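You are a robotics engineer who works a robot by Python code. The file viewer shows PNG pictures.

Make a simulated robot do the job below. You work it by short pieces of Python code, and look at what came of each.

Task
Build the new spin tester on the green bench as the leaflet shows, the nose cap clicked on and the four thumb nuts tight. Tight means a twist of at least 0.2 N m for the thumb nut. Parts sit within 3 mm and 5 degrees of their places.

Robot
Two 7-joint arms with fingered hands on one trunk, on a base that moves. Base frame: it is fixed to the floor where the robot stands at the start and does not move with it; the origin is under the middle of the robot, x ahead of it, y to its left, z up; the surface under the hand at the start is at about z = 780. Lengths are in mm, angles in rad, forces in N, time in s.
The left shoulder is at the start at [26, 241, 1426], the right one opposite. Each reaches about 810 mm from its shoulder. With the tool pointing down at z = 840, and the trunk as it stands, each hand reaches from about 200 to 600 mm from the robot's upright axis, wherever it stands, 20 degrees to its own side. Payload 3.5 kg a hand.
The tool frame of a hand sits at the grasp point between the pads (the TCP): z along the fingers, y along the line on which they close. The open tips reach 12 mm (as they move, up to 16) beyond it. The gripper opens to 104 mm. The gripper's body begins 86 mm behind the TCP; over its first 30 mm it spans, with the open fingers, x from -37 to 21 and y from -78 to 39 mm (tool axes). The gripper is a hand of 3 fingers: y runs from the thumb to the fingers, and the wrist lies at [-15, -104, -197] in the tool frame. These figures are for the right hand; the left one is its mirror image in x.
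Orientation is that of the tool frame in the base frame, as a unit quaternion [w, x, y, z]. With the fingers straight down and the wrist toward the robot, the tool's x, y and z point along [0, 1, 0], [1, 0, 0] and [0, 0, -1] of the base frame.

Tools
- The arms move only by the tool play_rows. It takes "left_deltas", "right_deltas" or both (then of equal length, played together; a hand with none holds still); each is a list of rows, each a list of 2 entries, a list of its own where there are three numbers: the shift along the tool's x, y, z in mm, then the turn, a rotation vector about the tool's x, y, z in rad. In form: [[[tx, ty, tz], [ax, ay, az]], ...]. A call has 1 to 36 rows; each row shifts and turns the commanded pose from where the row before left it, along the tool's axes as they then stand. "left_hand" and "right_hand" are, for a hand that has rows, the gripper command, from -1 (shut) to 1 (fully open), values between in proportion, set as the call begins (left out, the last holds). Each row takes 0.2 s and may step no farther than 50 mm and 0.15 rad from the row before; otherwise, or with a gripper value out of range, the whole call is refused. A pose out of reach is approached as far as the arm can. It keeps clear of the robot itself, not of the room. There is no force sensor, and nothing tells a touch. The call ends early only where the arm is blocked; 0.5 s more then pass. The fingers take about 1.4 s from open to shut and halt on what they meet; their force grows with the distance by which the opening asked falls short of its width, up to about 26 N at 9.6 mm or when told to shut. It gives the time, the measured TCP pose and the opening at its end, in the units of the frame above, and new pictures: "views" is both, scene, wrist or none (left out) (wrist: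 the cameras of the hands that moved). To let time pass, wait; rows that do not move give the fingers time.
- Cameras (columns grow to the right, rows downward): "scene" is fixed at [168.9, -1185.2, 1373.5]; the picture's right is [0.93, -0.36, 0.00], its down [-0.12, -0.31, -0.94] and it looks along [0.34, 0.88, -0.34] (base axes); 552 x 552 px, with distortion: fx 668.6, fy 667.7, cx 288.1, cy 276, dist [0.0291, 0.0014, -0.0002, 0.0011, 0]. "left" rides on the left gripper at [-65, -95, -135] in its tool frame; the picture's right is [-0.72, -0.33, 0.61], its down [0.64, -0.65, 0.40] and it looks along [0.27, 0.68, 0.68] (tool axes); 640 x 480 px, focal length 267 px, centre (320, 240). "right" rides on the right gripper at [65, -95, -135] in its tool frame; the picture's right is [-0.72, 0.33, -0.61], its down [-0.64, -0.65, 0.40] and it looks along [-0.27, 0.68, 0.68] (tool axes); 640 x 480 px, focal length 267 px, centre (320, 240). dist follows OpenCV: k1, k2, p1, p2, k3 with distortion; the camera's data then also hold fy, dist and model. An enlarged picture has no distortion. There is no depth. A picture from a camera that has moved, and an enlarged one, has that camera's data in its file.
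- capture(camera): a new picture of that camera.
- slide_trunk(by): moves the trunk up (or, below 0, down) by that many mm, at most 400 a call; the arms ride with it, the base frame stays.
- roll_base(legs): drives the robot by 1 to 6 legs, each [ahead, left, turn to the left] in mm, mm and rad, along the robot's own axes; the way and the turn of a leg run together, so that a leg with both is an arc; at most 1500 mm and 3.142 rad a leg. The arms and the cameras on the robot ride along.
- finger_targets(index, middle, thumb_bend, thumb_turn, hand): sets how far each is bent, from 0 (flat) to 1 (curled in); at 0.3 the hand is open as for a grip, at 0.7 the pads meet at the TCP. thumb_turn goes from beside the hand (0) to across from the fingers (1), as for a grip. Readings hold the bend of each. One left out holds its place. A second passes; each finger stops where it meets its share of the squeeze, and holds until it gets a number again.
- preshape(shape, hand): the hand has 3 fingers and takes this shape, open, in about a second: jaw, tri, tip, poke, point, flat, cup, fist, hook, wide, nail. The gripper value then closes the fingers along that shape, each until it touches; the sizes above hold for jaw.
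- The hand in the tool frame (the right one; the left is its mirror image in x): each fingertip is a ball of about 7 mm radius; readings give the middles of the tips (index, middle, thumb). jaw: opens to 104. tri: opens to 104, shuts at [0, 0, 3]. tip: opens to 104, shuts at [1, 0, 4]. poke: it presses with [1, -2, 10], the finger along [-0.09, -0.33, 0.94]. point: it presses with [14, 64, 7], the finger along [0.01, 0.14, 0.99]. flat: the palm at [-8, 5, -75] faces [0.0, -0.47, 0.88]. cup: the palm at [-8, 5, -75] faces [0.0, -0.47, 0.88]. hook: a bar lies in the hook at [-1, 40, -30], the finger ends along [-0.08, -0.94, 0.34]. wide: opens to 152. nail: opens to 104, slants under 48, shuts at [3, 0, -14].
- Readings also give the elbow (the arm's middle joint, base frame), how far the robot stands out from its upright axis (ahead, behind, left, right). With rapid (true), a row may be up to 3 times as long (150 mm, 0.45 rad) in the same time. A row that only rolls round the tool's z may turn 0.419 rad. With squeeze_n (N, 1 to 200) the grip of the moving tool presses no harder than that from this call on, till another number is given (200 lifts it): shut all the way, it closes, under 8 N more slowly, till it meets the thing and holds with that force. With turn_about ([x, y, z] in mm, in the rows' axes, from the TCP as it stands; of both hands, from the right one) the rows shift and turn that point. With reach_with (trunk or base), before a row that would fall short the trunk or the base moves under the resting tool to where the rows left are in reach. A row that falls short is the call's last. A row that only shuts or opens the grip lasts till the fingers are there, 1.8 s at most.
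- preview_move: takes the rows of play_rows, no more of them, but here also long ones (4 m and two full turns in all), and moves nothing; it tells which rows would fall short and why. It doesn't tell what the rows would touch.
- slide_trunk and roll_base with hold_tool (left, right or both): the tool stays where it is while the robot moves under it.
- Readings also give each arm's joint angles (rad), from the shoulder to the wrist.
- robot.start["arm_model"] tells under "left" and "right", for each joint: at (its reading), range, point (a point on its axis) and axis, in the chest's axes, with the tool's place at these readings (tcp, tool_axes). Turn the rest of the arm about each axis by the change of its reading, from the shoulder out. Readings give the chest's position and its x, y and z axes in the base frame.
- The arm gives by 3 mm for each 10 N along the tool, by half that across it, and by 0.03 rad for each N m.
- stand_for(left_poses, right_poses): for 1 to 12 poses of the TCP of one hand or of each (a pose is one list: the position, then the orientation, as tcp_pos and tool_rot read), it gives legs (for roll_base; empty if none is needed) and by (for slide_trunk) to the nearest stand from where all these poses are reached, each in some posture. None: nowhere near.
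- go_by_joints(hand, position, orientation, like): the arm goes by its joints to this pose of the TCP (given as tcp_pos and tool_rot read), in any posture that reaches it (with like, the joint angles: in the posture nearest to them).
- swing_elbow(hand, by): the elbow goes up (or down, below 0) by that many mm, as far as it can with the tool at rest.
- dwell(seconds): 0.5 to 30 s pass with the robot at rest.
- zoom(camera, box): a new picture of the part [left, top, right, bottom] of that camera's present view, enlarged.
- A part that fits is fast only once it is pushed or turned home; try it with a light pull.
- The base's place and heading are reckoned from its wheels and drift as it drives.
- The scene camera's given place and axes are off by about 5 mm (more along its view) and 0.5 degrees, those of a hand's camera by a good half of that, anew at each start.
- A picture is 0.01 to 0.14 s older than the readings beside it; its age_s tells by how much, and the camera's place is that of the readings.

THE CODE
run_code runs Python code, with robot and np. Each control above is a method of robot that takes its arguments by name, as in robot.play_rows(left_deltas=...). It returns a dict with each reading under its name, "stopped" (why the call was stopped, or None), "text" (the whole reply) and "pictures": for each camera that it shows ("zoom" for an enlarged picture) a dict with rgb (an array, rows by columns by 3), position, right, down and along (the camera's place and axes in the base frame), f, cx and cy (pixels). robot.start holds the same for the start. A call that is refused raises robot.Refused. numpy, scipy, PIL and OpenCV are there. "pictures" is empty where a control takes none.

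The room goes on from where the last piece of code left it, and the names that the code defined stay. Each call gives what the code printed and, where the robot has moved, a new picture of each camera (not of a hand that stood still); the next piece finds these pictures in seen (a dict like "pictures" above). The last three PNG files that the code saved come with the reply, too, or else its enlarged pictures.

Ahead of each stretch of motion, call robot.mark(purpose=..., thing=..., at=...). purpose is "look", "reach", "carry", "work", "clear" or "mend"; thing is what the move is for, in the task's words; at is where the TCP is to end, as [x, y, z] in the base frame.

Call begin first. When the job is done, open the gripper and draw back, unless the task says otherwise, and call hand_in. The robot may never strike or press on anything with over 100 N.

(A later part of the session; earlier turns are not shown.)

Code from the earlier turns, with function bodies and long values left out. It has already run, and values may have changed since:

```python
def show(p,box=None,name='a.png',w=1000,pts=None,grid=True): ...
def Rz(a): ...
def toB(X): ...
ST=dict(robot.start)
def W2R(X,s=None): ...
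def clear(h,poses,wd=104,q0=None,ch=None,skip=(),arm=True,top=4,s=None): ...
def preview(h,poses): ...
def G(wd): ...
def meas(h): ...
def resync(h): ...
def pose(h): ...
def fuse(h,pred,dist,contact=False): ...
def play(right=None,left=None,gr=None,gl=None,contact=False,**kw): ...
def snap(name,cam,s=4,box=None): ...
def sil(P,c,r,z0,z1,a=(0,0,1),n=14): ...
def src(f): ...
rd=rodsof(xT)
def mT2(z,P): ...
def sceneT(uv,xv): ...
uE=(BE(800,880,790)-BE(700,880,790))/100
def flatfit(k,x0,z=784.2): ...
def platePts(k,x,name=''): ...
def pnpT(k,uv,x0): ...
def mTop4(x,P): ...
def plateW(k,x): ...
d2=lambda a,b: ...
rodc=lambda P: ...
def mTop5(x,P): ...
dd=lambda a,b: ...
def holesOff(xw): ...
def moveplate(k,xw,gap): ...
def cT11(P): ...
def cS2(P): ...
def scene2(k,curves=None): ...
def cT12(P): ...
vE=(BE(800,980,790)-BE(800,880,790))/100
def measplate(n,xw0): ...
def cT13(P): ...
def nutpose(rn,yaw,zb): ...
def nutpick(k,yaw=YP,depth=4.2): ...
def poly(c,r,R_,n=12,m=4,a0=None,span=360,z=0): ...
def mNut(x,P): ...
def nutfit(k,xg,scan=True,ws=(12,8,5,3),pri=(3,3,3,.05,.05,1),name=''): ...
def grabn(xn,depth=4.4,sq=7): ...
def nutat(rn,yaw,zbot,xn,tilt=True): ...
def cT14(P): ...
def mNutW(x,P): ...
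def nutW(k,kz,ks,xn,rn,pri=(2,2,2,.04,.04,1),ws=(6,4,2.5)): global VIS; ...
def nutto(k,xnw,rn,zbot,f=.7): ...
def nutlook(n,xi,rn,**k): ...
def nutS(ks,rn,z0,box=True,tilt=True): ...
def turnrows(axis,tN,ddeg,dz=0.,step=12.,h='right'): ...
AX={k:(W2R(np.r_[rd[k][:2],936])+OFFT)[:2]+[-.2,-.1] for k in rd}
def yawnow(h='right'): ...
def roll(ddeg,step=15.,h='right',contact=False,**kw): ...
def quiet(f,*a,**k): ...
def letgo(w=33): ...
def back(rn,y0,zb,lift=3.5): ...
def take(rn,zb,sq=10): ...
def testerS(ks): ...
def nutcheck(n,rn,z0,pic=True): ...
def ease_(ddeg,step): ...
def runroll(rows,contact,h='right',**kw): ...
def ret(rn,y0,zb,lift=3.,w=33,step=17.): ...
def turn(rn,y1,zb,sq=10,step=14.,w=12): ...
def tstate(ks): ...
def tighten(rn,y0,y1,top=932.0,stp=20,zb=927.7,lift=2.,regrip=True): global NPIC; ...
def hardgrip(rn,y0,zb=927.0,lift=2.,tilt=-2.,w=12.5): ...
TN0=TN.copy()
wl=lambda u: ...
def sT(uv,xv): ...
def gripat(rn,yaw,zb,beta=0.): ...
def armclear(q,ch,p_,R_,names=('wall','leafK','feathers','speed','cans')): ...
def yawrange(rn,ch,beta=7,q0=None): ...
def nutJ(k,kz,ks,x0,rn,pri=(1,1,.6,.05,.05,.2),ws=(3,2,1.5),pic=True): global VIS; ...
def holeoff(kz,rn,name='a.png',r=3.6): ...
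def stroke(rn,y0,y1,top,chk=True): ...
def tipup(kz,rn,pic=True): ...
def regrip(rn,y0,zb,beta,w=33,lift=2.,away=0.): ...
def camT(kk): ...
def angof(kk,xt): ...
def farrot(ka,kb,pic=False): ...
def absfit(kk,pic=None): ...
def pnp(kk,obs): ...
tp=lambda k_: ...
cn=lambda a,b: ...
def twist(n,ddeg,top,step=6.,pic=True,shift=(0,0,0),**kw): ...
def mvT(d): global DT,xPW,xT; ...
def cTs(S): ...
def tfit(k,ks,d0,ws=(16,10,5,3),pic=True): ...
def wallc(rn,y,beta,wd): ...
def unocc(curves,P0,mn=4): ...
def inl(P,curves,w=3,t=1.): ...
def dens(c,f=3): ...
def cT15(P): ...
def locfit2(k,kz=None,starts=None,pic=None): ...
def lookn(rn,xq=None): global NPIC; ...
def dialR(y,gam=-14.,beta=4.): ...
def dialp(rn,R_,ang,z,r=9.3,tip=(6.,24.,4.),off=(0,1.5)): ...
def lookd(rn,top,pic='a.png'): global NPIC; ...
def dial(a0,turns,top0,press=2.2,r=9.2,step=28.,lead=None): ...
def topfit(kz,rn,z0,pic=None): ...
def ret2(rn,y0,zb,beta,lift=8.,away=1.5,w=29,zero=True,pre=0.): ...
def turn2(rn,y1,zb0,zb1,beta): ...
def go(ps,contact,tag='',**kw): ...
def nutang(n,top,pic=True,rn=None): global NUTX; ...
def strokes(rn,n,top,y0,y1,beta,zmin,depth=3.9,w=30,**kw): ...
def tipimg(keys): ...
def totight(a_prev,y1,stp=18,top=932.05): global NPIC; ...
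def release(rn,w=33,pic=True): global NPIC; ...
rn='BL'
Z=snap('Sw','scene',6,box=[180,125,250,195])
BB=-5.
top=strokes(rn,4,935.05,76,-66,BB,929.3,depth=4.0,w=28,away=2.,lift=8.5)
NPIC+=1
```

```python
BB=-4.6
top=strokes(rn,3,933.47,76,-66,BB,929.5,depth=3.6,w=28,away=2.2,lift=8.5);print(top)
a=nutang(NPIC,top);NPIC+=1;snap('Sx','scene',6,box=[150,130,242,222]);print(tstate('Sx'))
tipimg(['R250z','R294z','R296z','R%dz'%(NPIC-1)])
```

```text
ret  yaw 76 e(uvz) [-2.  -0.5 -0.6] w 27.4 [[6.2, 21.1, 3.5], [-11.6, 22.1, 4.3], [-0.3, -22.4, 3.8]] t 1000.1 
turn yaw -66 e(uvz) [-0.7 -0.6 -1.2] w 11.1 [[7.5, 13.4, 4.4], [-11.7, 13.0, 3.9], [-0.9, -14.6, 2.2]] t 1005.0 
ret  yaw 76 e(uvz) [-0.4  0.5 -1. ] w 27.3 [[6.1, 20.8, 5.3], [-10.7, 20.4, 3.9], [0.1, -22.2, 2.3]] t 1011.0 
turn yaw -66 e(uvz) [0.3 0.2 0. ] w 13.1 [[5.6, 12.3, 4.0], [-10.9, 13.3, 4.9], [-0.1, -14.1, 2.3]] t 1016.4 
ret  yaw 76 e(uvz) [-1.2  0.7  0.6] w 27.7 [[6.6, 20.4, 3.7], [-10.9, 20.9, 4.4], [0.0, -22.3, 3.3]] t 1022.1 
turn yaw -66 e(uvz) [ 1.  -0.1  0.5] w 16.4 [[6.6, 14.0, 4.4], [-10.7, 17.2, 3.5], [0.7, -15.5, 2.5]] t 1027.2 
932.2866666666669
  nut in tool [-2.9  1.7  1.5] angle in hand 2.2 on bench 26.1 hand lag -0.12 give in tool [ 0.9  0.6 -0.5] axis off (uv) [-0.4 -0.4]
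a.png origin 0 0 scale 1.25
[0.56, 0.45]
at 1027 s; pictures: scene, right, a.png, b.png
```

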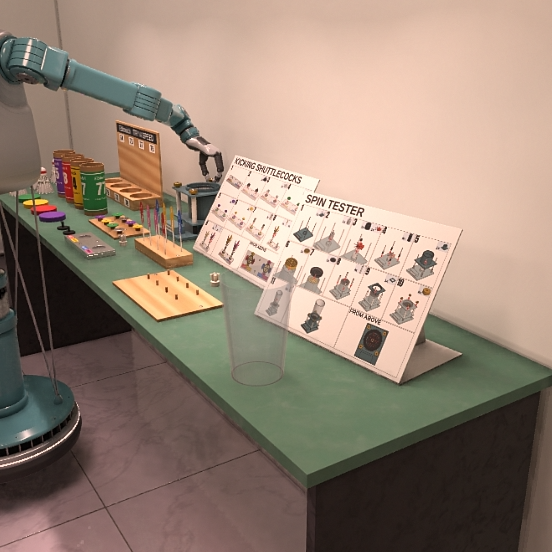

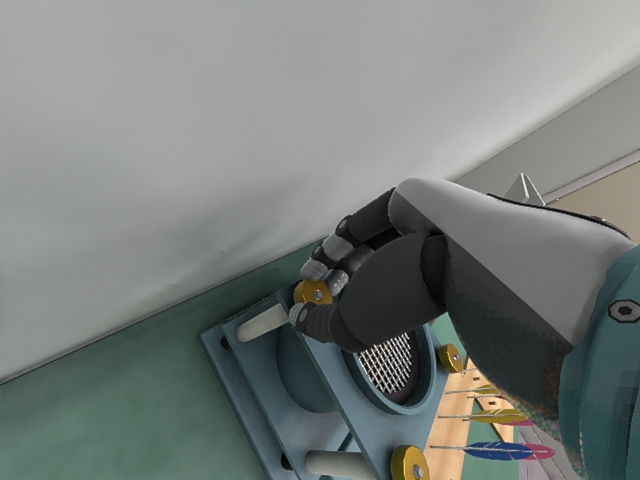

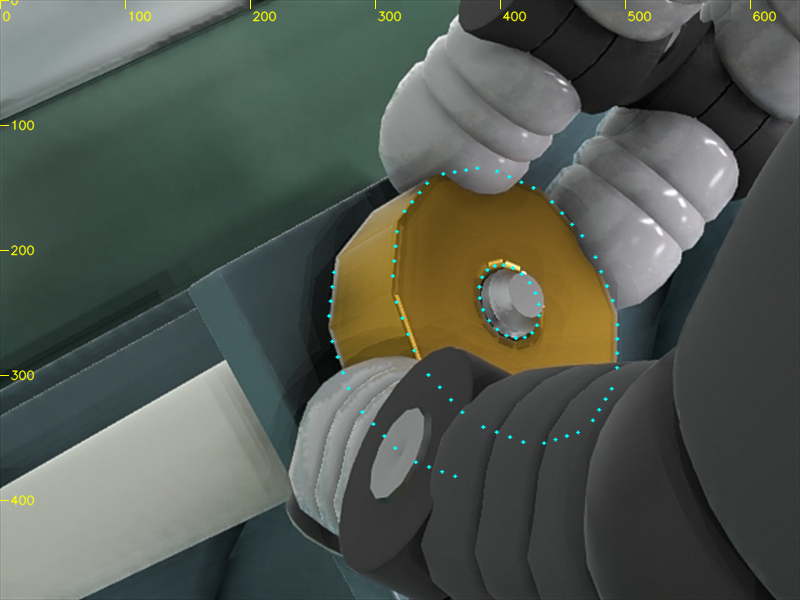

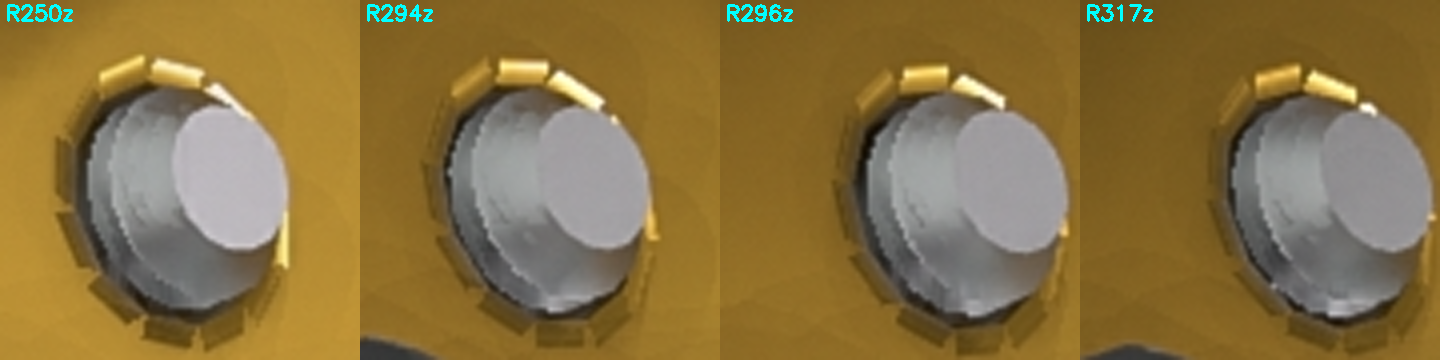

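```python
BB=-4.;TN=np.array([-1.5,1.4,0.])
go(ret2(rn,72,928.0,BB,pre=5.,lift=9.5,away=2.5),False,'ret ',gr=G(27.5))
a0=nutang(NPIC,932.2);NPIC+=1
def twist(n,ddeg,top,step=6.,pic=True,shift=(0,0,0),**kw):
    p,R=pose('right');tN=TN+[0,0,3.3];c=p+R@tN;ds=np.cumsum(ease_(ddeg,min(step,8.)));ps=[]
    for a_ in ds:
        Rn=Rz(np.radians(a_))@R;ps.append((c+Rn@(np.array(shift)*a_/ddeg)-Rn@tN,Rn))
    go(ps+[ps[-1]],True,'twist',**kw)
    a=nutang(n,top,pic);snap('S%d'%n,'scene',6,box=[150,130,242,222]);print('  tester',tstate('S%d'%n));return a
```

```text
ret  yaw 72 e(uvz) [-0.2 -0.1  0.5] w 28.1 [[5.7, 20.7, 4.8], [-10.4, 20.7, 3.9], [0.1, -22.5, 2.7]] t 1033.3 
  nut in tool [-2.   1.3 -0.3] angle in hand 15.6 on bench 28.0 hand lag 0.06 give in tool [ 0.  -0.  -0.1] axis off (uv) [ 0.2 -0.5]
a.png origin 0 0 scale 1.25
at 1033 s; pictures: scene, right, a.png
```

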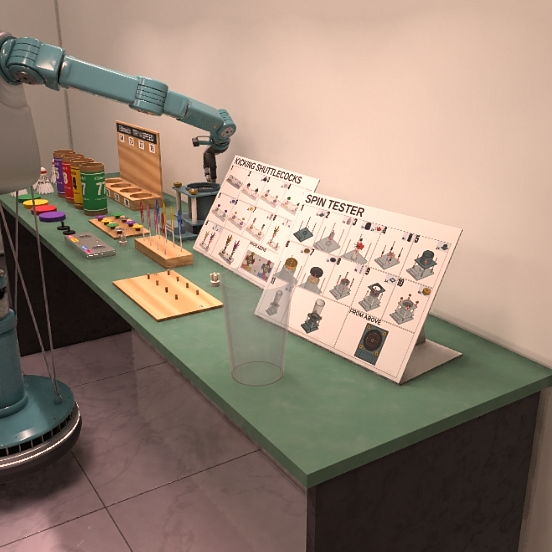

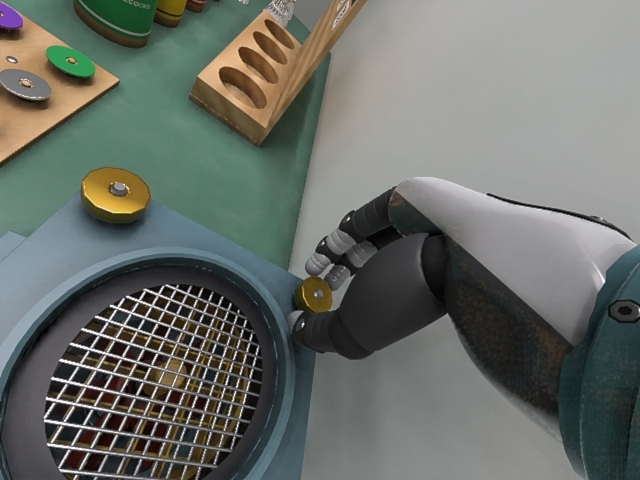

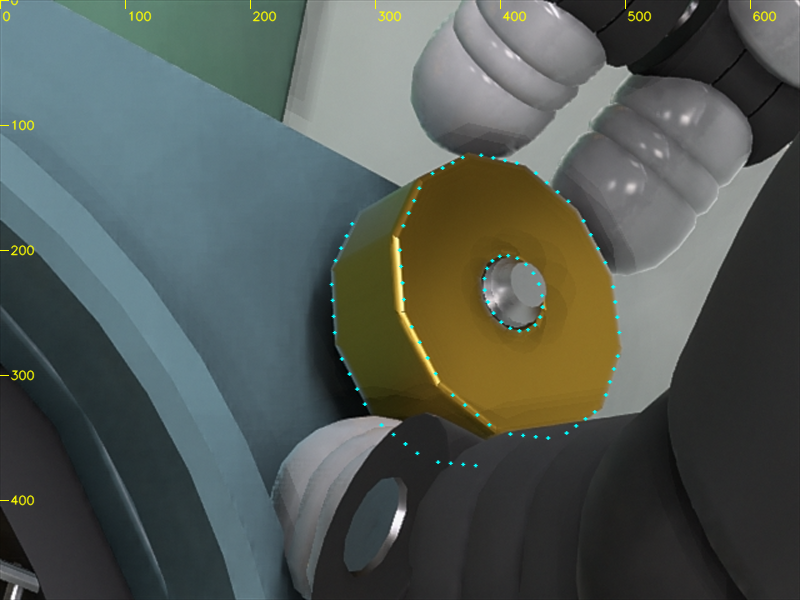

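```python
runroll([([0,0,0.5],[0,0,0])],True);TN=np.array([-1.8,1.2,0.])
runroll([([0,0,0],[0,0,0])],True,right_hand=-1.,squeeze_n=200);print(ST['right_width'],ST['right_fingertips'])
a0=nutang(NPIC,932.1,False);NPIC+=1
a1=twist(NPIC,-50,932.1,step=8);NPIC+=1;print('slip mod 30',(a1-(a0-50)+5)%30-5)
```

```text
8.1 [[7.4, 12.0, 5.0], [-11.2, 11.9, 4.8], [0.6, -14.3, 3.4]]
  nut in tool [-3.5  2.4 -0.1] angle in hand 21.8 on bench 4.1 hand lag 0.02 give in tool [ 0.9  1.  -0.4] axis off (uv) [2.  0.2]
twist yaw 22 e(uvz) [  0.7 -10.4  -3.4] w 0.0 [[3.3, -13.8, -5.2], [-10.5, 6.0, 1.5], [-5.7, 0.0, -1.8]] t 1037.8 
  nut in tool [ 6.1  4.9 -2.8] angle in hand 26.4 on bench 18.0 hand lag -0.78 give in tool [-9.7 -3.9  3.2] axis off (uv) [-0.2  8.2]
a.png origin 0 0 scale 1.25
  tester [1.53, 0.4]
slip mod 30 3.868895118224742
at 1038 s; pictures: scene, right, a.png
```

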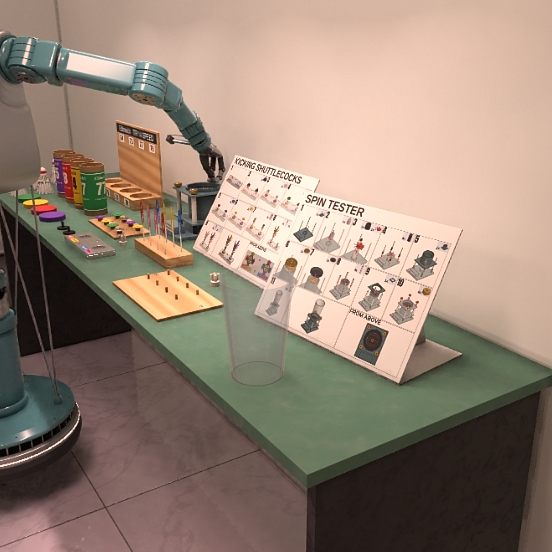

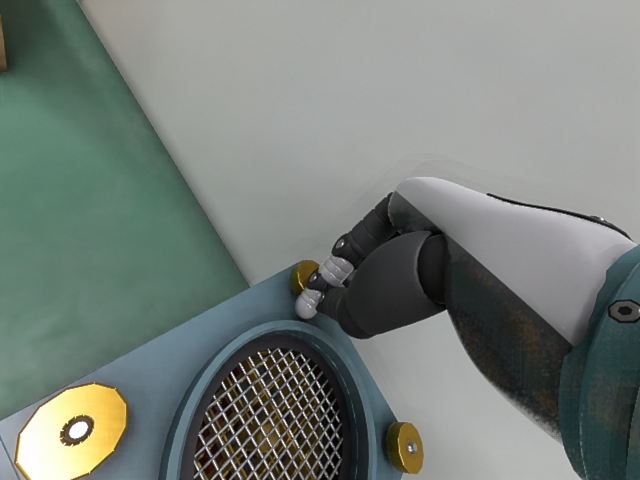

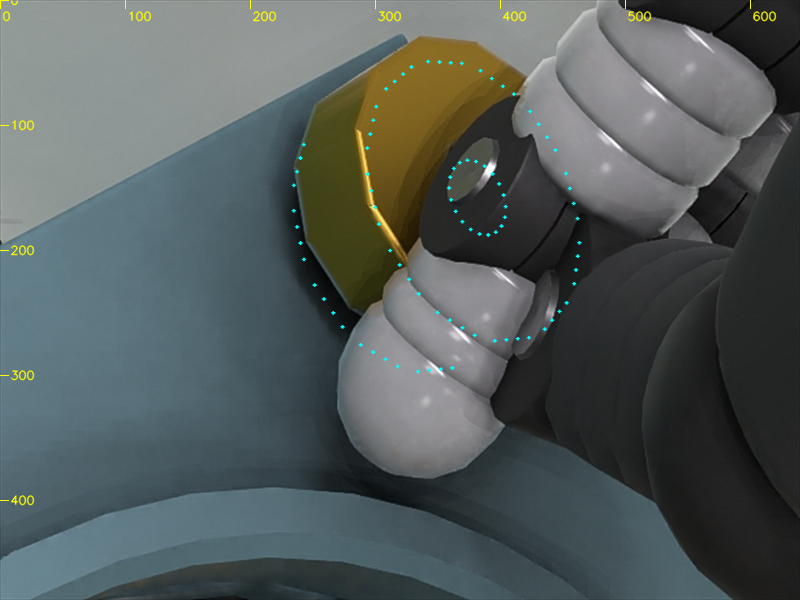

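```python
p,R=pose('right')
robot.mark(purpose='mend',thing='thumb nut',at=[float(v) for v in p+[0,0,11]-uE*4])
go([(p+[0,0,3]-uE*2.5,R),(p+[0,0,8]-uE*4,R),(p+[0,0,11]-uE*4,R),(p+[0,0,11]-uE*4,R),(p+[0,0,11]-uE*4,R)],True,'open',gr=G(26))
k,kz,ks=lookn(rn);print(tstate(ks))
def cTs(S):
    return [c for r_ in ('FL','FR') for c in sil(S,rd[r_]+.36*np.r_[S['right'][:2],0],7.45,845,900,n=14)]
DT0=DT.copy();print(DT0)
e=tfit(k,ks,DT0,ws=(12,8,5,3))
```

```text
open yaw 22 e(uvz) [ 0.3  0.3 -0.6] w 26.5 [[5.7, 21.6, 4.5], [-11.1, 20.6, 4.5], [-0.2, -21.5, 2.8]] t 1039.4 
R321 nz [-1.64 -0.3  -0.87] [-0.01 -0.05 -0.01] inl [135, 133, 133, 132, 129, 129, 127, 103, 89] of 165
[1.08, 1.03]
[-2.14 -4.23 -0.03]
fit [-1.36 -3.96 -0.03 -0.83  0.   -0.65  0.    0.   -0.  ] inliers 195 of 318 rms 0.25
tester moved -2.07 [-1.36 -3.96] -1.79 nz [-0.83  0.   -0.65] [ 0.  0. -0.]
{'FR': [775.4, 617.8], 'FL': [780.1, 737.7], 'BL': [900.0, 733.0], 'BR': [895.3, 613.1]}
a.png origin 0 200 scale 0.6977
b.png origin 0 0 scale 1.6304
at 1039 s; pictures: scene, right, a.png, b.png
```

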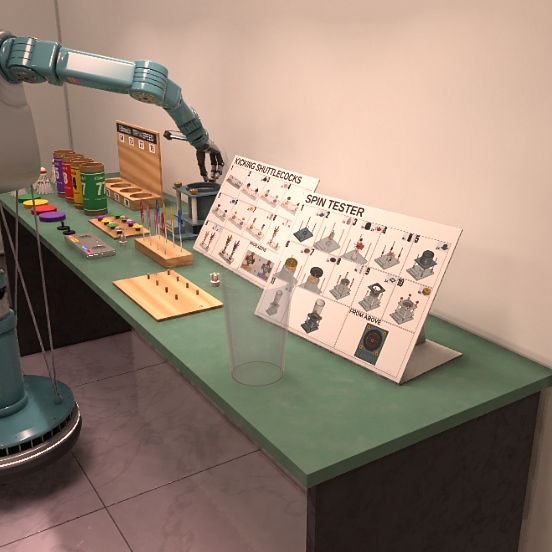

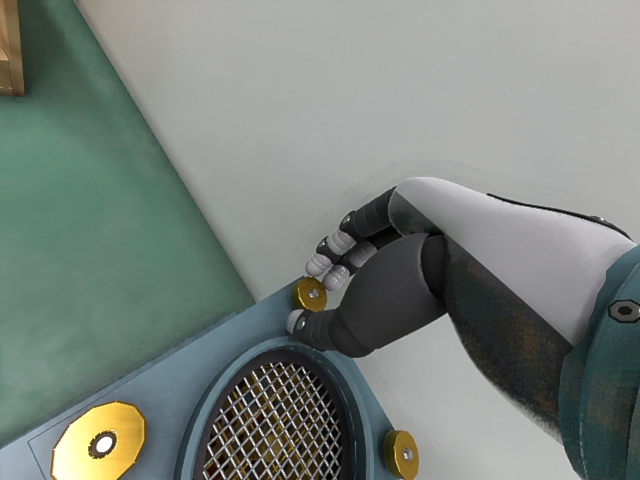

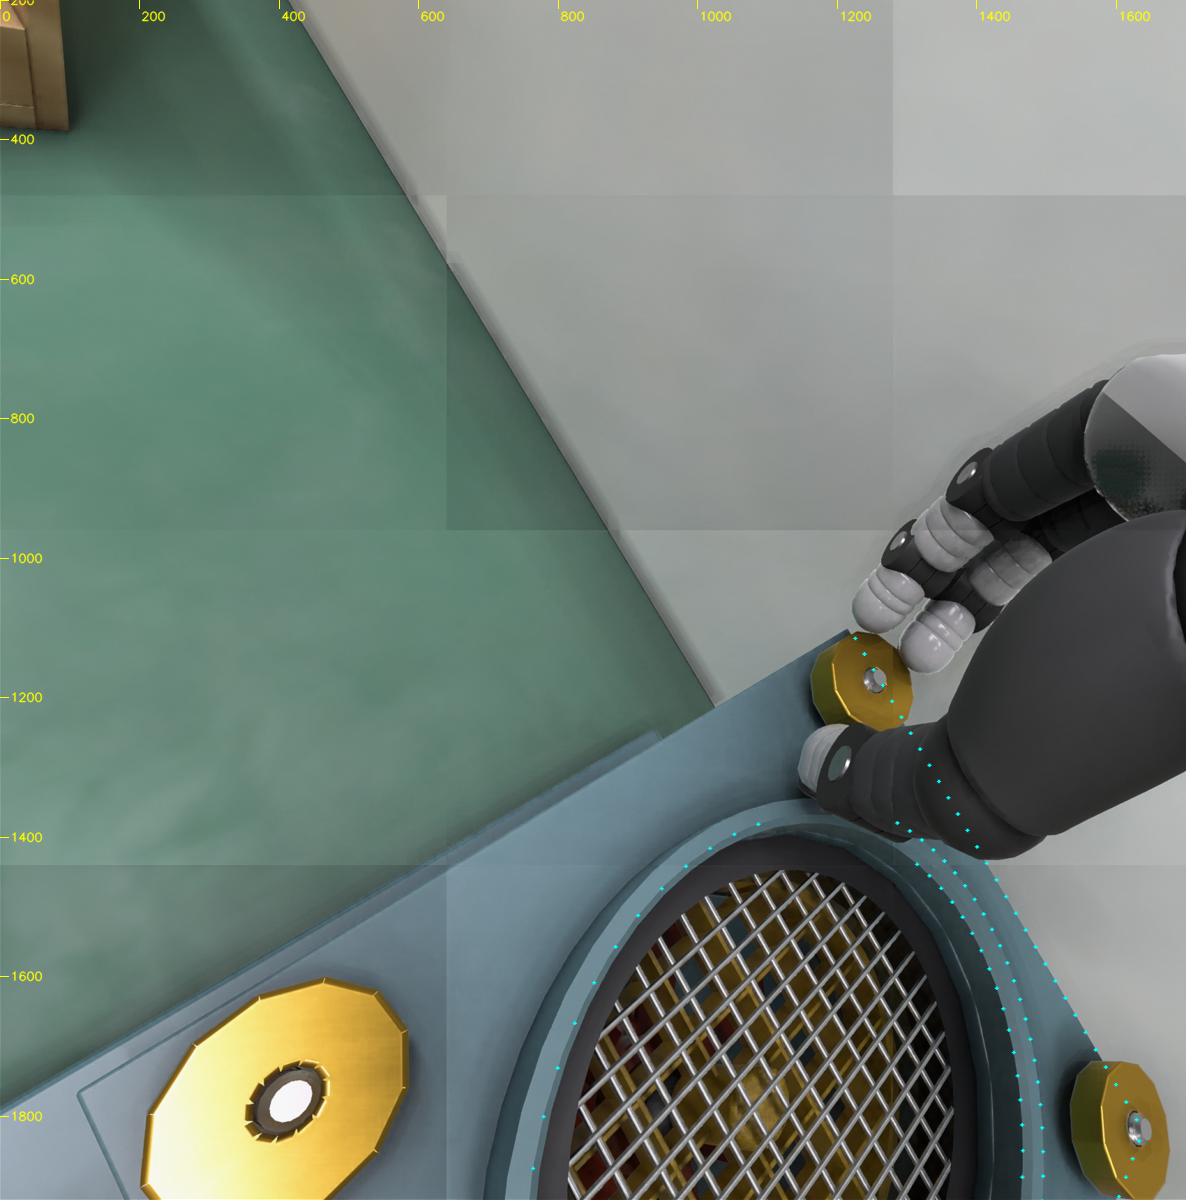

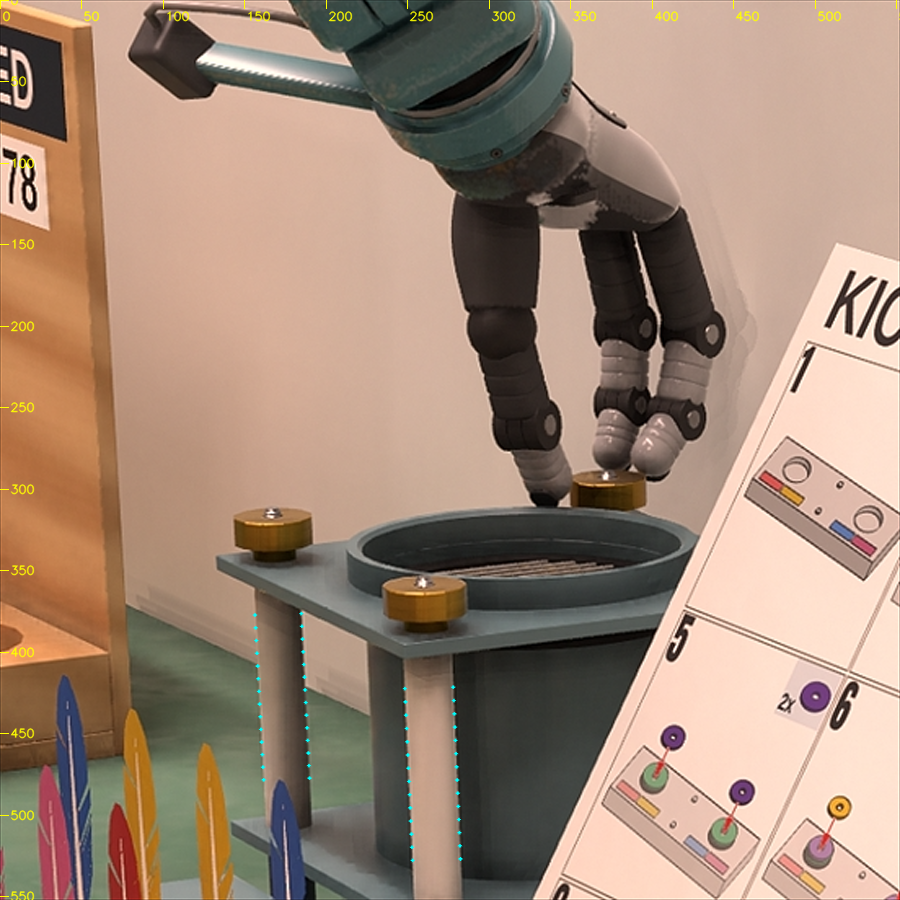

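```python
for k_ in AX:AX[k_]=W2R(rd[k_])[:2]+np.array([0.6,0.])
TN=np.array([-1.5,1.3,0.]);BB=-3.2
def ret3(rn,y0,zb,beta,lift=4.,away=2.,pre=7.):
    p,R=pose('right');y=yawnow();c0=p+R@(TN+[0,0,3.3]);ye=y0+pre;n=max(1,int(np.ceil(abs(ye-y)/7.5)));ps=[];h0=c0[2]-zb
    for i,yy in enumerate(np.linspace(y,ye,n+1)[1:]):
        f=(i+1)/n;pp,RR=gripat(rn,yy,zb+(max(lift,h0*(1-.4*f)) if i else max(lift*.6,h0)),beta-1.2*np.clip((45-abs(yy))/20,0,1));ps.append((pp-uE*(4 if h0>8 and f<1 else away)*np.clip((52-abs(yy))/20,0,1),RR))
    hl=max(lift,h0*.6)
    for f,g_ in ((.6,.55),(.25,.2),(0,0)):
        pp,RR=gripat(rn,y0+pre*f,zb+hl*g_,beta-1.2*g_);ps.append((pp-uE*away*g_,RR))
    return ps
robot.mark(purpose='work',thing='thumb nut',at=[float(v) for v in gripat(rn,-69,927.3,BB)[0]])
ps=ret3(rn,-30,927.3,BB);clear('right',ps,wd=27,top=4,skip=('rodBL',));preview('right',ps)
go(ps,False,'ret ',gr=G(28))
a0=nutang(NPIC,932.1);NPIC+=1;snap('Sx','scene',6,box=[150,130,242,222]);e=nutS('Sx',rn,932.1)
```

```text
right clear: [('nBL', -2, 'finger', 5), ('top', 0, 'finger', 9), ('tcollar', 4, 'finger', 0), ('wall', 9, 'finger', 1)] ('ikerr 0.1', 'q', [1.07, 1.07, -1.38, 1.42, 0.61, -1.27, 1.75], 'elbow', [630.0, 569.0, 1221.0])
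every row is in reach
ret  yaw -30 e(uvz) [-0.2  0.2  0.7] w 27.7 [[5.7, 21.6, 4.5], [-11.0, 20.5, 4.1], [-0.1, -22.2, 2.9]] t 1041.7 
  nut in tool [-0.4  1.  -0.9] angle in hand 9.7 on bench 9.6 hand lag -0.01 give in tool [ 0.  -0.  -0.2] axis off (uv) [-0.1  1.3]
a.png origin 0 0 scale 1.25
Sx BL side -0.5 top 932.53 bottom above plate 0.33 roll -0.6
c.png origin 302 253 scale 6.4286
at 1042 s; pictures: scene, right, a.png, c.png
```

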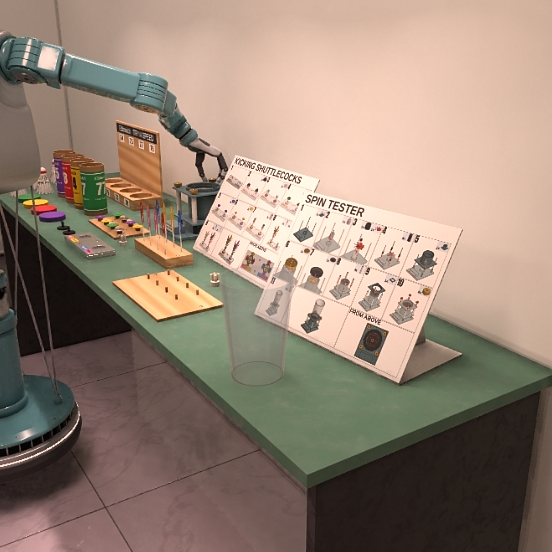

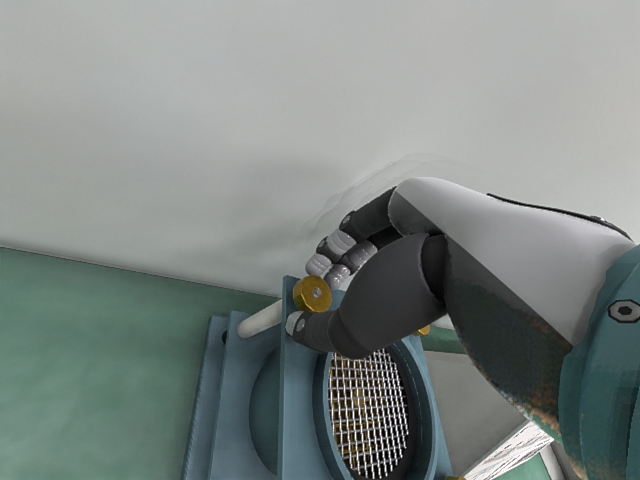

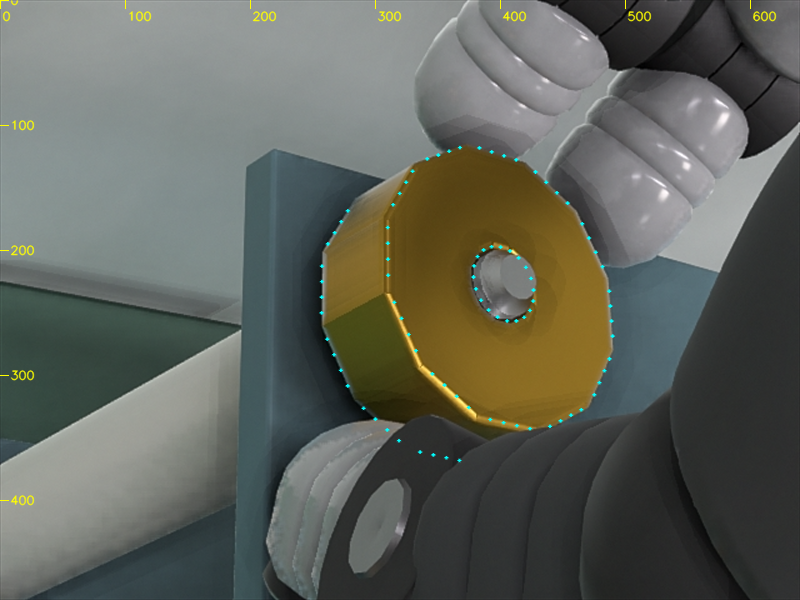

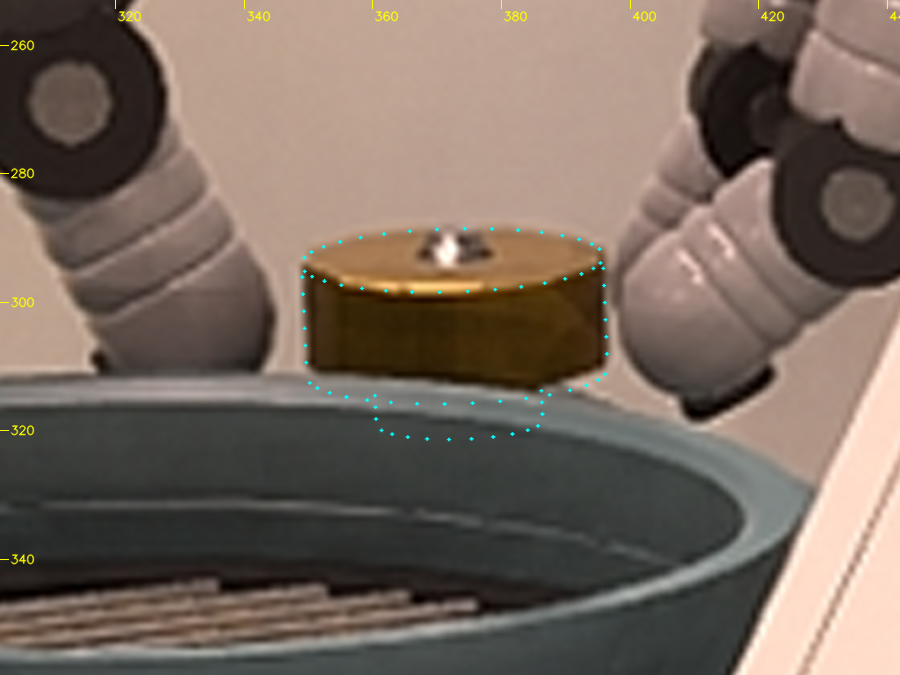

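```python
robot.mark(purpose='work',thing='thumb nut',at=[float(v) for v in pose('right')[0]])
runroll([([0,0,0],[0,0,0])],True,right_hand=-1.,squeeze_n=200)
print(ST['right_width'],ST['right_fingertips'])
a=nutang(NPIC,932.25);NPIC+=1
```

```text
8.4 [[7.5, 13.4, 5.2], [-9.9, 11.2, 5.0], [-0.9, -16.8, 4.0]]
  nut in tool [ 5.2  0.5 -4.4] angle in hand 17.9 on bench 17.6 hand lag -0.29 give in tool [-4.1  1.3 -0.2] axis off (uv) [2.  6.6]
a.png origin 0 0 scale 1.25
at 1044 s; pictures: scene, right, a.png
```

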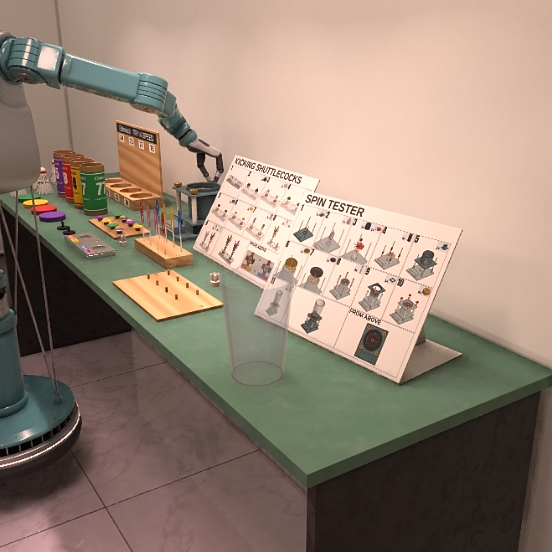

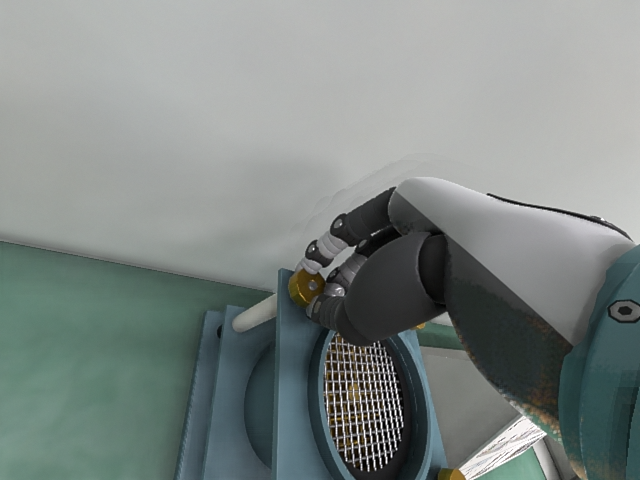

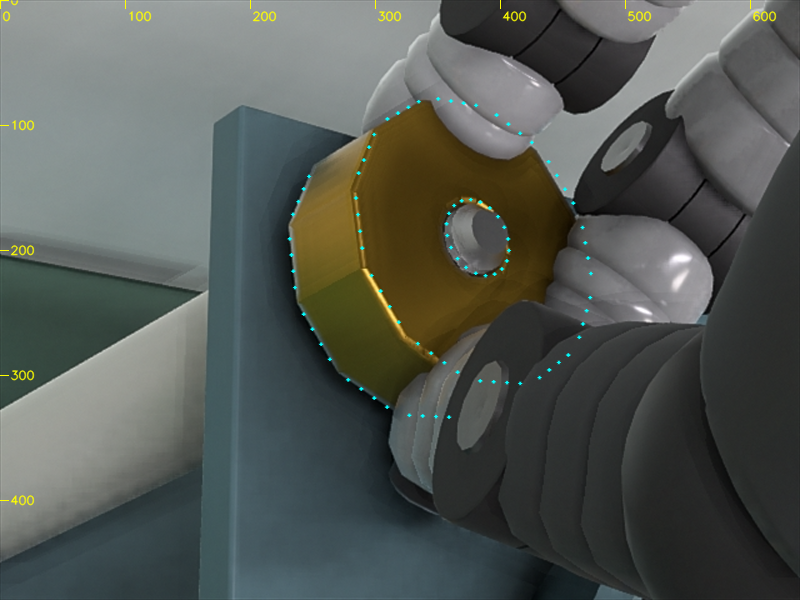

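```python
robot.mark(purpose='mend',thing='thumb nut',at=[float(v) for v in pose('right')[0]])
a=release(rn,28)
snap('S%d'%NPIC,'scene',6,box=[150,130,242,222]);print('tester',tstate('S%d'%NPIC))
print(ST['right_width'],ST['right_fingertips'])
```

```text
STOPPED: stopped in row 1 (right hand): the arm was blocked; the commanded pose is now the measured one
STOPPED stopped in row 1 (right hand): the arm was blocked; the commanded pose is now the measured one
spring-back uvz [ 0.1 -4.5 -1.7] [-0.64 -0.1  -0.35]
  moved [4.81 3.78 2.67] turned [-0.32  1.41 -0.  ] inl 9 / 38 52
  nut in tool [ 9.4 -2.2 -2.1] angle in hand 22.8 on bench 22.2 hand lag 0.00 give in tool [0. 0. 0.] axis off (uv) [1.1 2.9]
a.png origin 0 0 scale 1.25
tester [0.08, 1.6]
3.3 [[10.8, 12.0, 5.2], [-11.2, 5.4, 3.0], [-5.8, 1.1, -2.2]]
at 1044 s; pictures: scene, right, a.png
```

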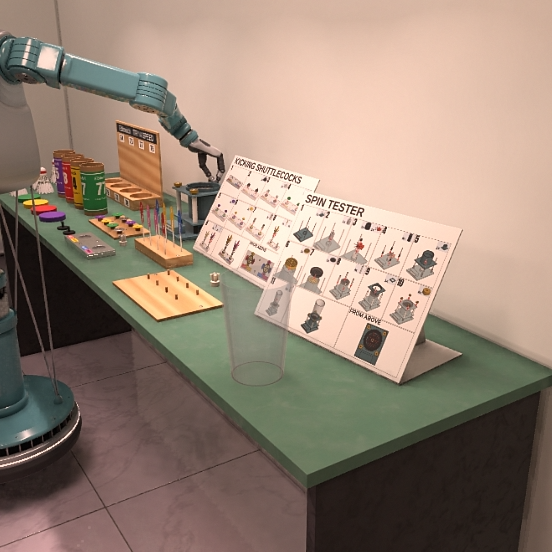

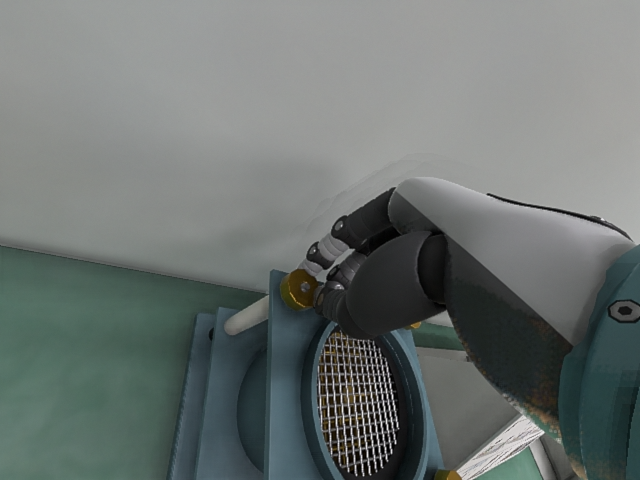

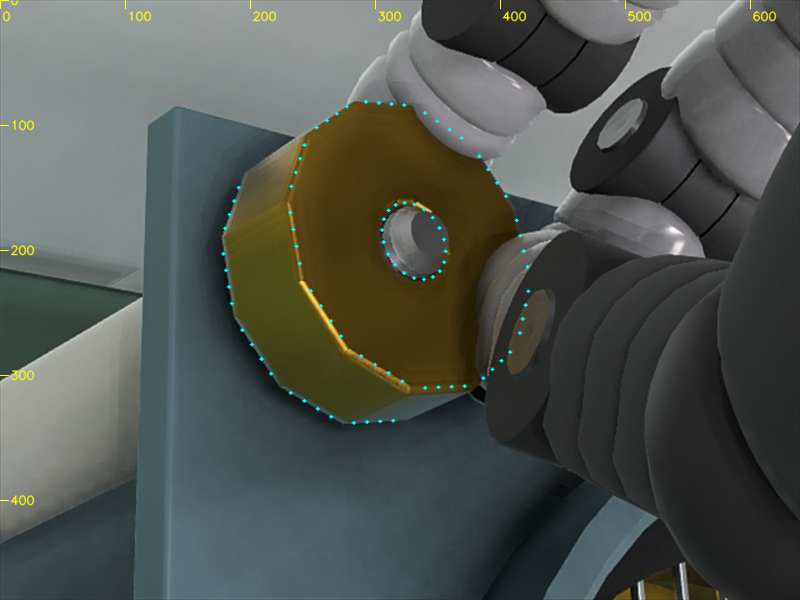

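```python
p,R=pose('right');print(toB(p) if False else p, yawnow())
p1=p+R@np.array([-2.5,0,0])+[0,0,1.0]
go([(p1,R),(p1,R),(p1,R)],True,'open',gr=G(28),squeeze_n=200)
a=nutang(NPIC,932.2);NPIC+=1
snap('S%d'%NPIC,'scene',6,box=[150,130,242,222]);print('tester',tstate('S%d'%NPIC))
```

```text
[729.48 876.83 929.68] -30.66899699877875
open yaw -31 e(uvz) [-0.6  2.1  1.2] w 29.4 [[5.6, 21.9, 4.5], [-10.9, 22.2, 4.4], [-0.3, -22.5, 2.8]] t 1045.7 
  nut in tool [10.7 -1.6 -0.9] angle in hand 4.5 on bench 4.0 hand lag 0.09 give in tool [ 1.5 -1.4 -1.3] axis off (uv) [1.1 1.4]
a.png origin 0 0 scale 1.25
tester [0.13, 1.61]
at 1046 s; pictures: scene, right, a.png
```

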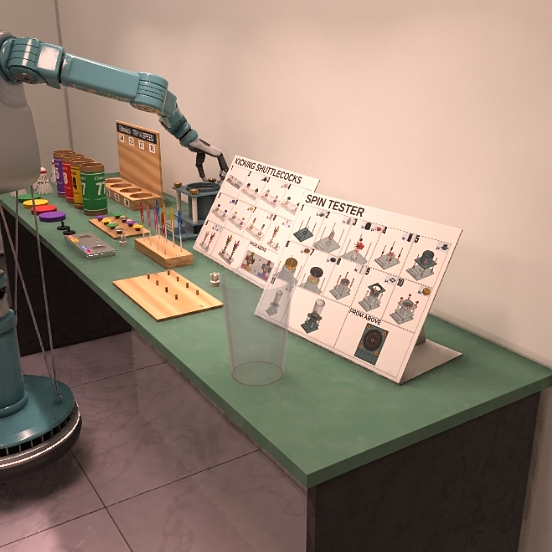

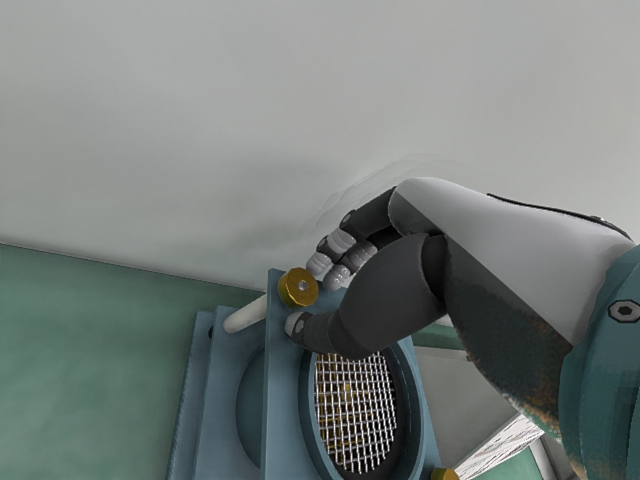

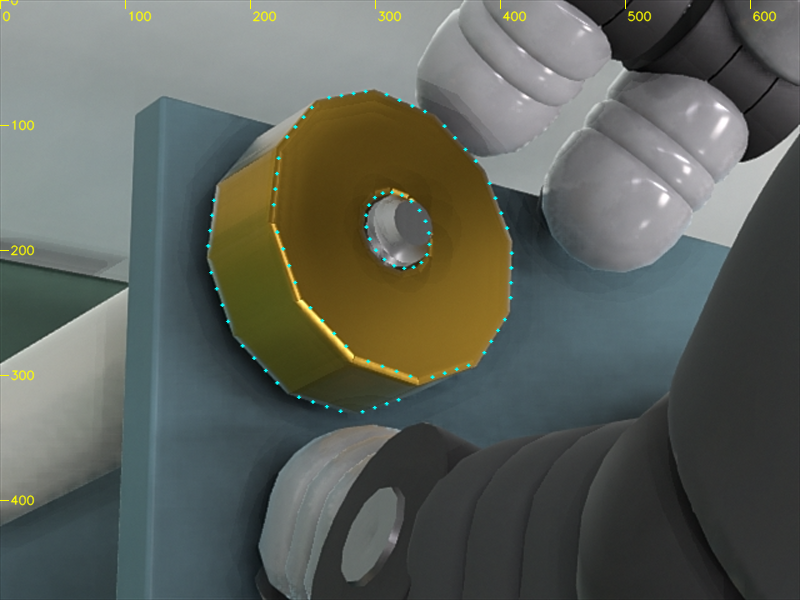

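```python
print(TN0,TN,NUTX,AX)
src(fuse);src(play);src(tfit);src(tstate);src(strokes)
print(pose('right')[0],meas('right')[0])
```

```text
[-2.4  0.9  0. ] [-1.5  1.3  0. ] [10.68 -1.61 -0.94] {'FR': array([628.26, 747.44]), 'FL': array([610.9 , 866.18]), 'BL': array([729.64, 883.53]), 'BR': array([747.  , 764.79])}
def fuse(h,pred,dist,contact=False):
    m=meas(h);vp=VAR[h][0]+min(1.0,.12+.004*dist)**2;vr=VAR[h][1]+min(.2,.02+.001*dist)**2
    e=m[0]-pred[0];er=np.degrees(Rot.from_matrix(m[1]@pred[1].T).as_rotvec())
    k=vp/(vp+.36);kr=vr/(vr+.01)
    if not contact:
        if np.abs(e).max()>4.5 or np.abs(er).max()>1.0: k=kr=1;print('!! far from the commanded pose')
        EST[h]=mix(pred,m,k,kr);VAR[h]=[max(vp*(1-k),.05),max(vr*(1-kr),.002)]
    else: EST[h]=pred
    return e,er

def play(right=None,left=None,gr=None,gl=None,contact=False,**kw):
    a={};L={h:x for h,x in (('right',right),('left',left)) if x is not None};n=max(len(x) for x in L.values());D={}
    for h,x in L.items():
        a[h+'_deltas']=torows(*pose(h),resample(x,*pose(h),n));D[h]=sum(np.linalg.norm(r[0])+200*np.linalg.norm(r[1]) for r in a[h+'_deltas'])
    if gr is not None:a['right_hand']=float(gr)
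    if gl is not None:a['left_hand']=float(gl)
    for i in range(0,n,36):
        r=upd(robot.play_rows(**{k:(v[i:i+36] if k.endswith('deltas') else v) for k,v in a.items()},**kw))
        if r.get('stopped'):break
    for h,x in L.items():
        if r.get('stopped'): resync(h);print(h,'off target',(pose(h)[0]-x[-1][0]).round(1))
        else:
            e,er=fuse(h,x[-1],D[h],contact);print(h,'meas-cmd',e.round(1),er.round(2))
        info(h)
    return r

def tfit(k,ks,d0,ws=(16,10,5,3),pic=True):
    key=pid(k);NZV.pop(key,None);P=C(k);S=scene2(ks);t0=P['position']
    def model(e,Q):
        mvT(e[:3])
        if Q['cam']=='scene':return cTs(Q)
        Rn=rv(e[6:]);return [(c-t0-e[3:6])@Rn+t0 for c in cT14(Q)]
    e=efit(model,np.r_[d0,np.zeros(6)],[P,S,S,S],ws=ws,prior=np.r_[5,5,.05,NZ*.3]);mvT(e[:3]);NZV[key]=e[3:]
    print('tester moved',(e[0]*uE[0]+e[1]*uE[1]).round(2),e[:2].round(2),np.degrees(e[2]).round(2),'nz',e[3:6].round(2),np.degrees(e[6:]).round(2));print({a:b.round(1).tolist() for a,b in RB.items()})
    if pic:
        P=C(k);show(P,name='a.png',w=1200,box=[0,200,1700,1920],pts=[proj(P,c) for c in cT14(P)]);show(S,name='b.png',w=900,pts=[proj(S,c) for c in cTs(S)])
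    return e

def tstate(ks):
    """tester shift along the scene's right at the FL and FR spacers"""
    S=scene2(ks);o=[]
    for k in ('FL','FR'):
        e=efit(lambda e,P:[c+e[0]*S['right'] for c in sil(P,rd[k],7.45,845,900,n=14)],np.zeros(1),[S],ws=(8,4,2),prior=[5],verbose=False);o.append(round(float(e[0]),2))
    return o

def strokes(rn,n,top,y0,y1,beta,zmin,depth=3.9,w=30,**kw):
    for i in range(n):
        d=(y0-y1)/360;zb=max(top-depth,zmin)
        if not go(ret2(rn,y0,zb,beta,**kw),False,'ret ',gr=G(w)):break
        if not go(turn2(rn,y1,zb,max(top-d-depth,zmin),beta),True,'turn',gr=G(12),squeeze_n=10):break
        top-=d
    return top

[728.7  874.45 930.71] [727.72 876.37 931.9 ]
at 1046 s; pictures: 4506_zoom.png
```

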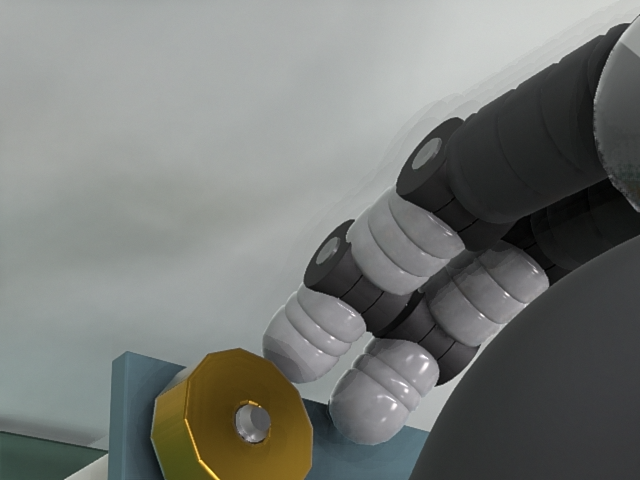

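```python
resync('right');TN=np.array([-2.3,1.1,0.])
p,R=pose('right');c=p+R@NUTX;print('nut top',c,'AX old',AX['BL']);AX['BL']=c[:2].copy()
y=yawnow();pp,RR=gripat(rn,-31,927.3,BB);print(R.T@(pp-p),y)
pm=(p+pp)/2
go([(pm,RR),(pp,RR),(pp,RR)],False,'centre')
a=nutang(NPIC,932.25);NPIC+=1
```

```text
nut top [729.45 887.05 932.6 ] AX old [729.64 883.53]
[13.01 -3.    1.01] -30.5825028247522
centre yaw -31 e(uvz) [0.5 0.5 0.9] w 29.7 [[5.6, 21.9, 4.5], [-10.9, 22.2, 4.4], [-1.1, -21.7, 3.4]] t 1046.4 
  nut in tool [-2.5  0.9 -1.3] angle in hand 4.5 on bench 3.6 hand lag 0.04 give in tool [ 0.3  0.1 -0.4] axis off (uv) [-0.3  0.3]
a.png origin 0 0 scale 1.25
at 1046 s; pictures: scene, right, a.png
```

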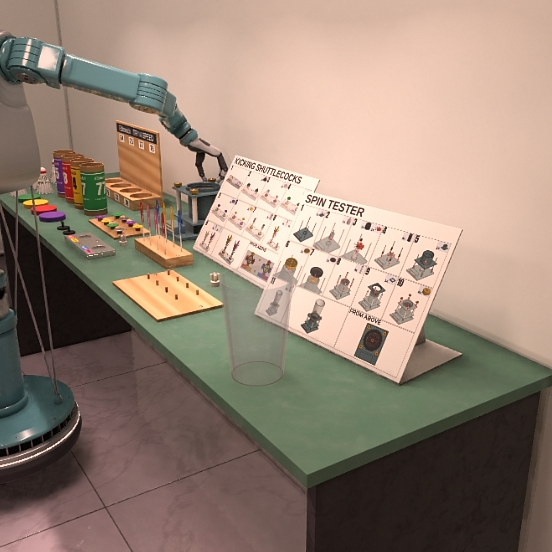

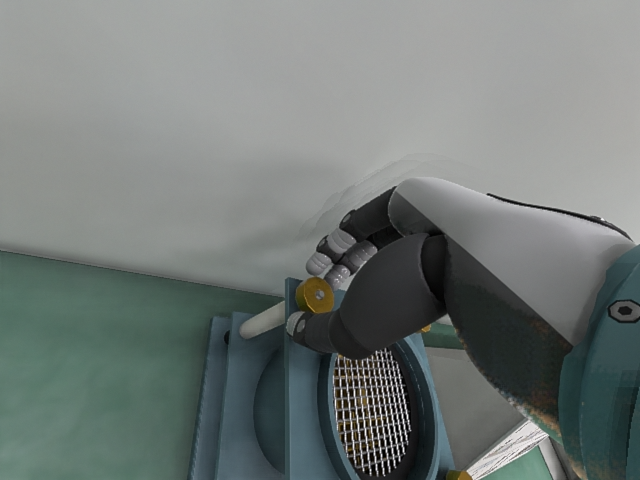

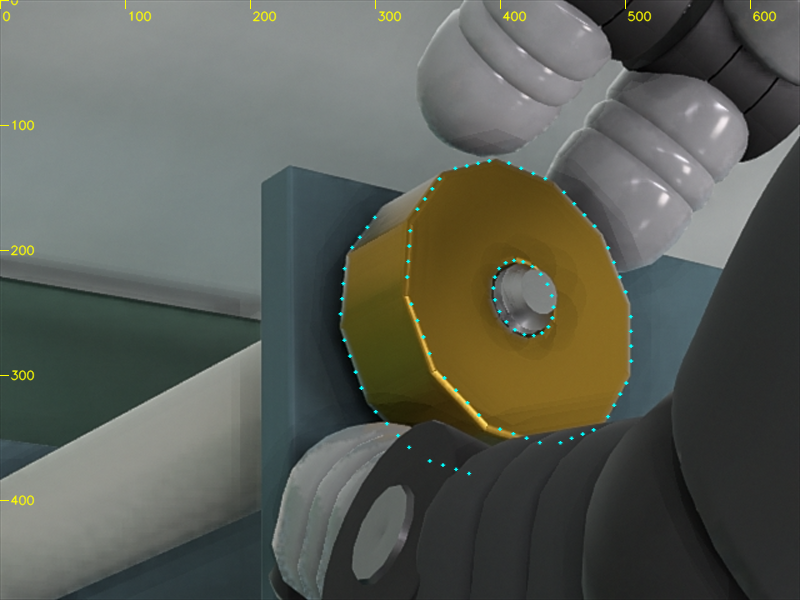

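```python
robot.mark(purpose='work',thing='thumb nut',at=[float(v) for v in pose('right')[0]])
ps=turn2(rn,-68,927.3,927.3,BB)
go(ps+[ps[-1]],True,'turn',gr=G(8),squeeze_n=15)
a=nutang(NPIC,932.2);NPIC+=1
```

```text
turn yaw -68 e(uvz) [ 2.6  0.5 -0.2] w 10.0 [[6.1, 8.9, 2.6], [-12.1, 13.7, 4.5], [3.8, -9.0, 2.3]] t 1049.0 
  nut in tool [-4.7  2.  -1.2] angle in hand 14.0 on bench 6.1 hand lag 0.09 give in tool [2.6 0.5 0.2] axis off (uv) [-1.9 -1.6]
a.png origin 0 0 scale 1.25
at 1049 s; pictures: scene, right, a.png
```

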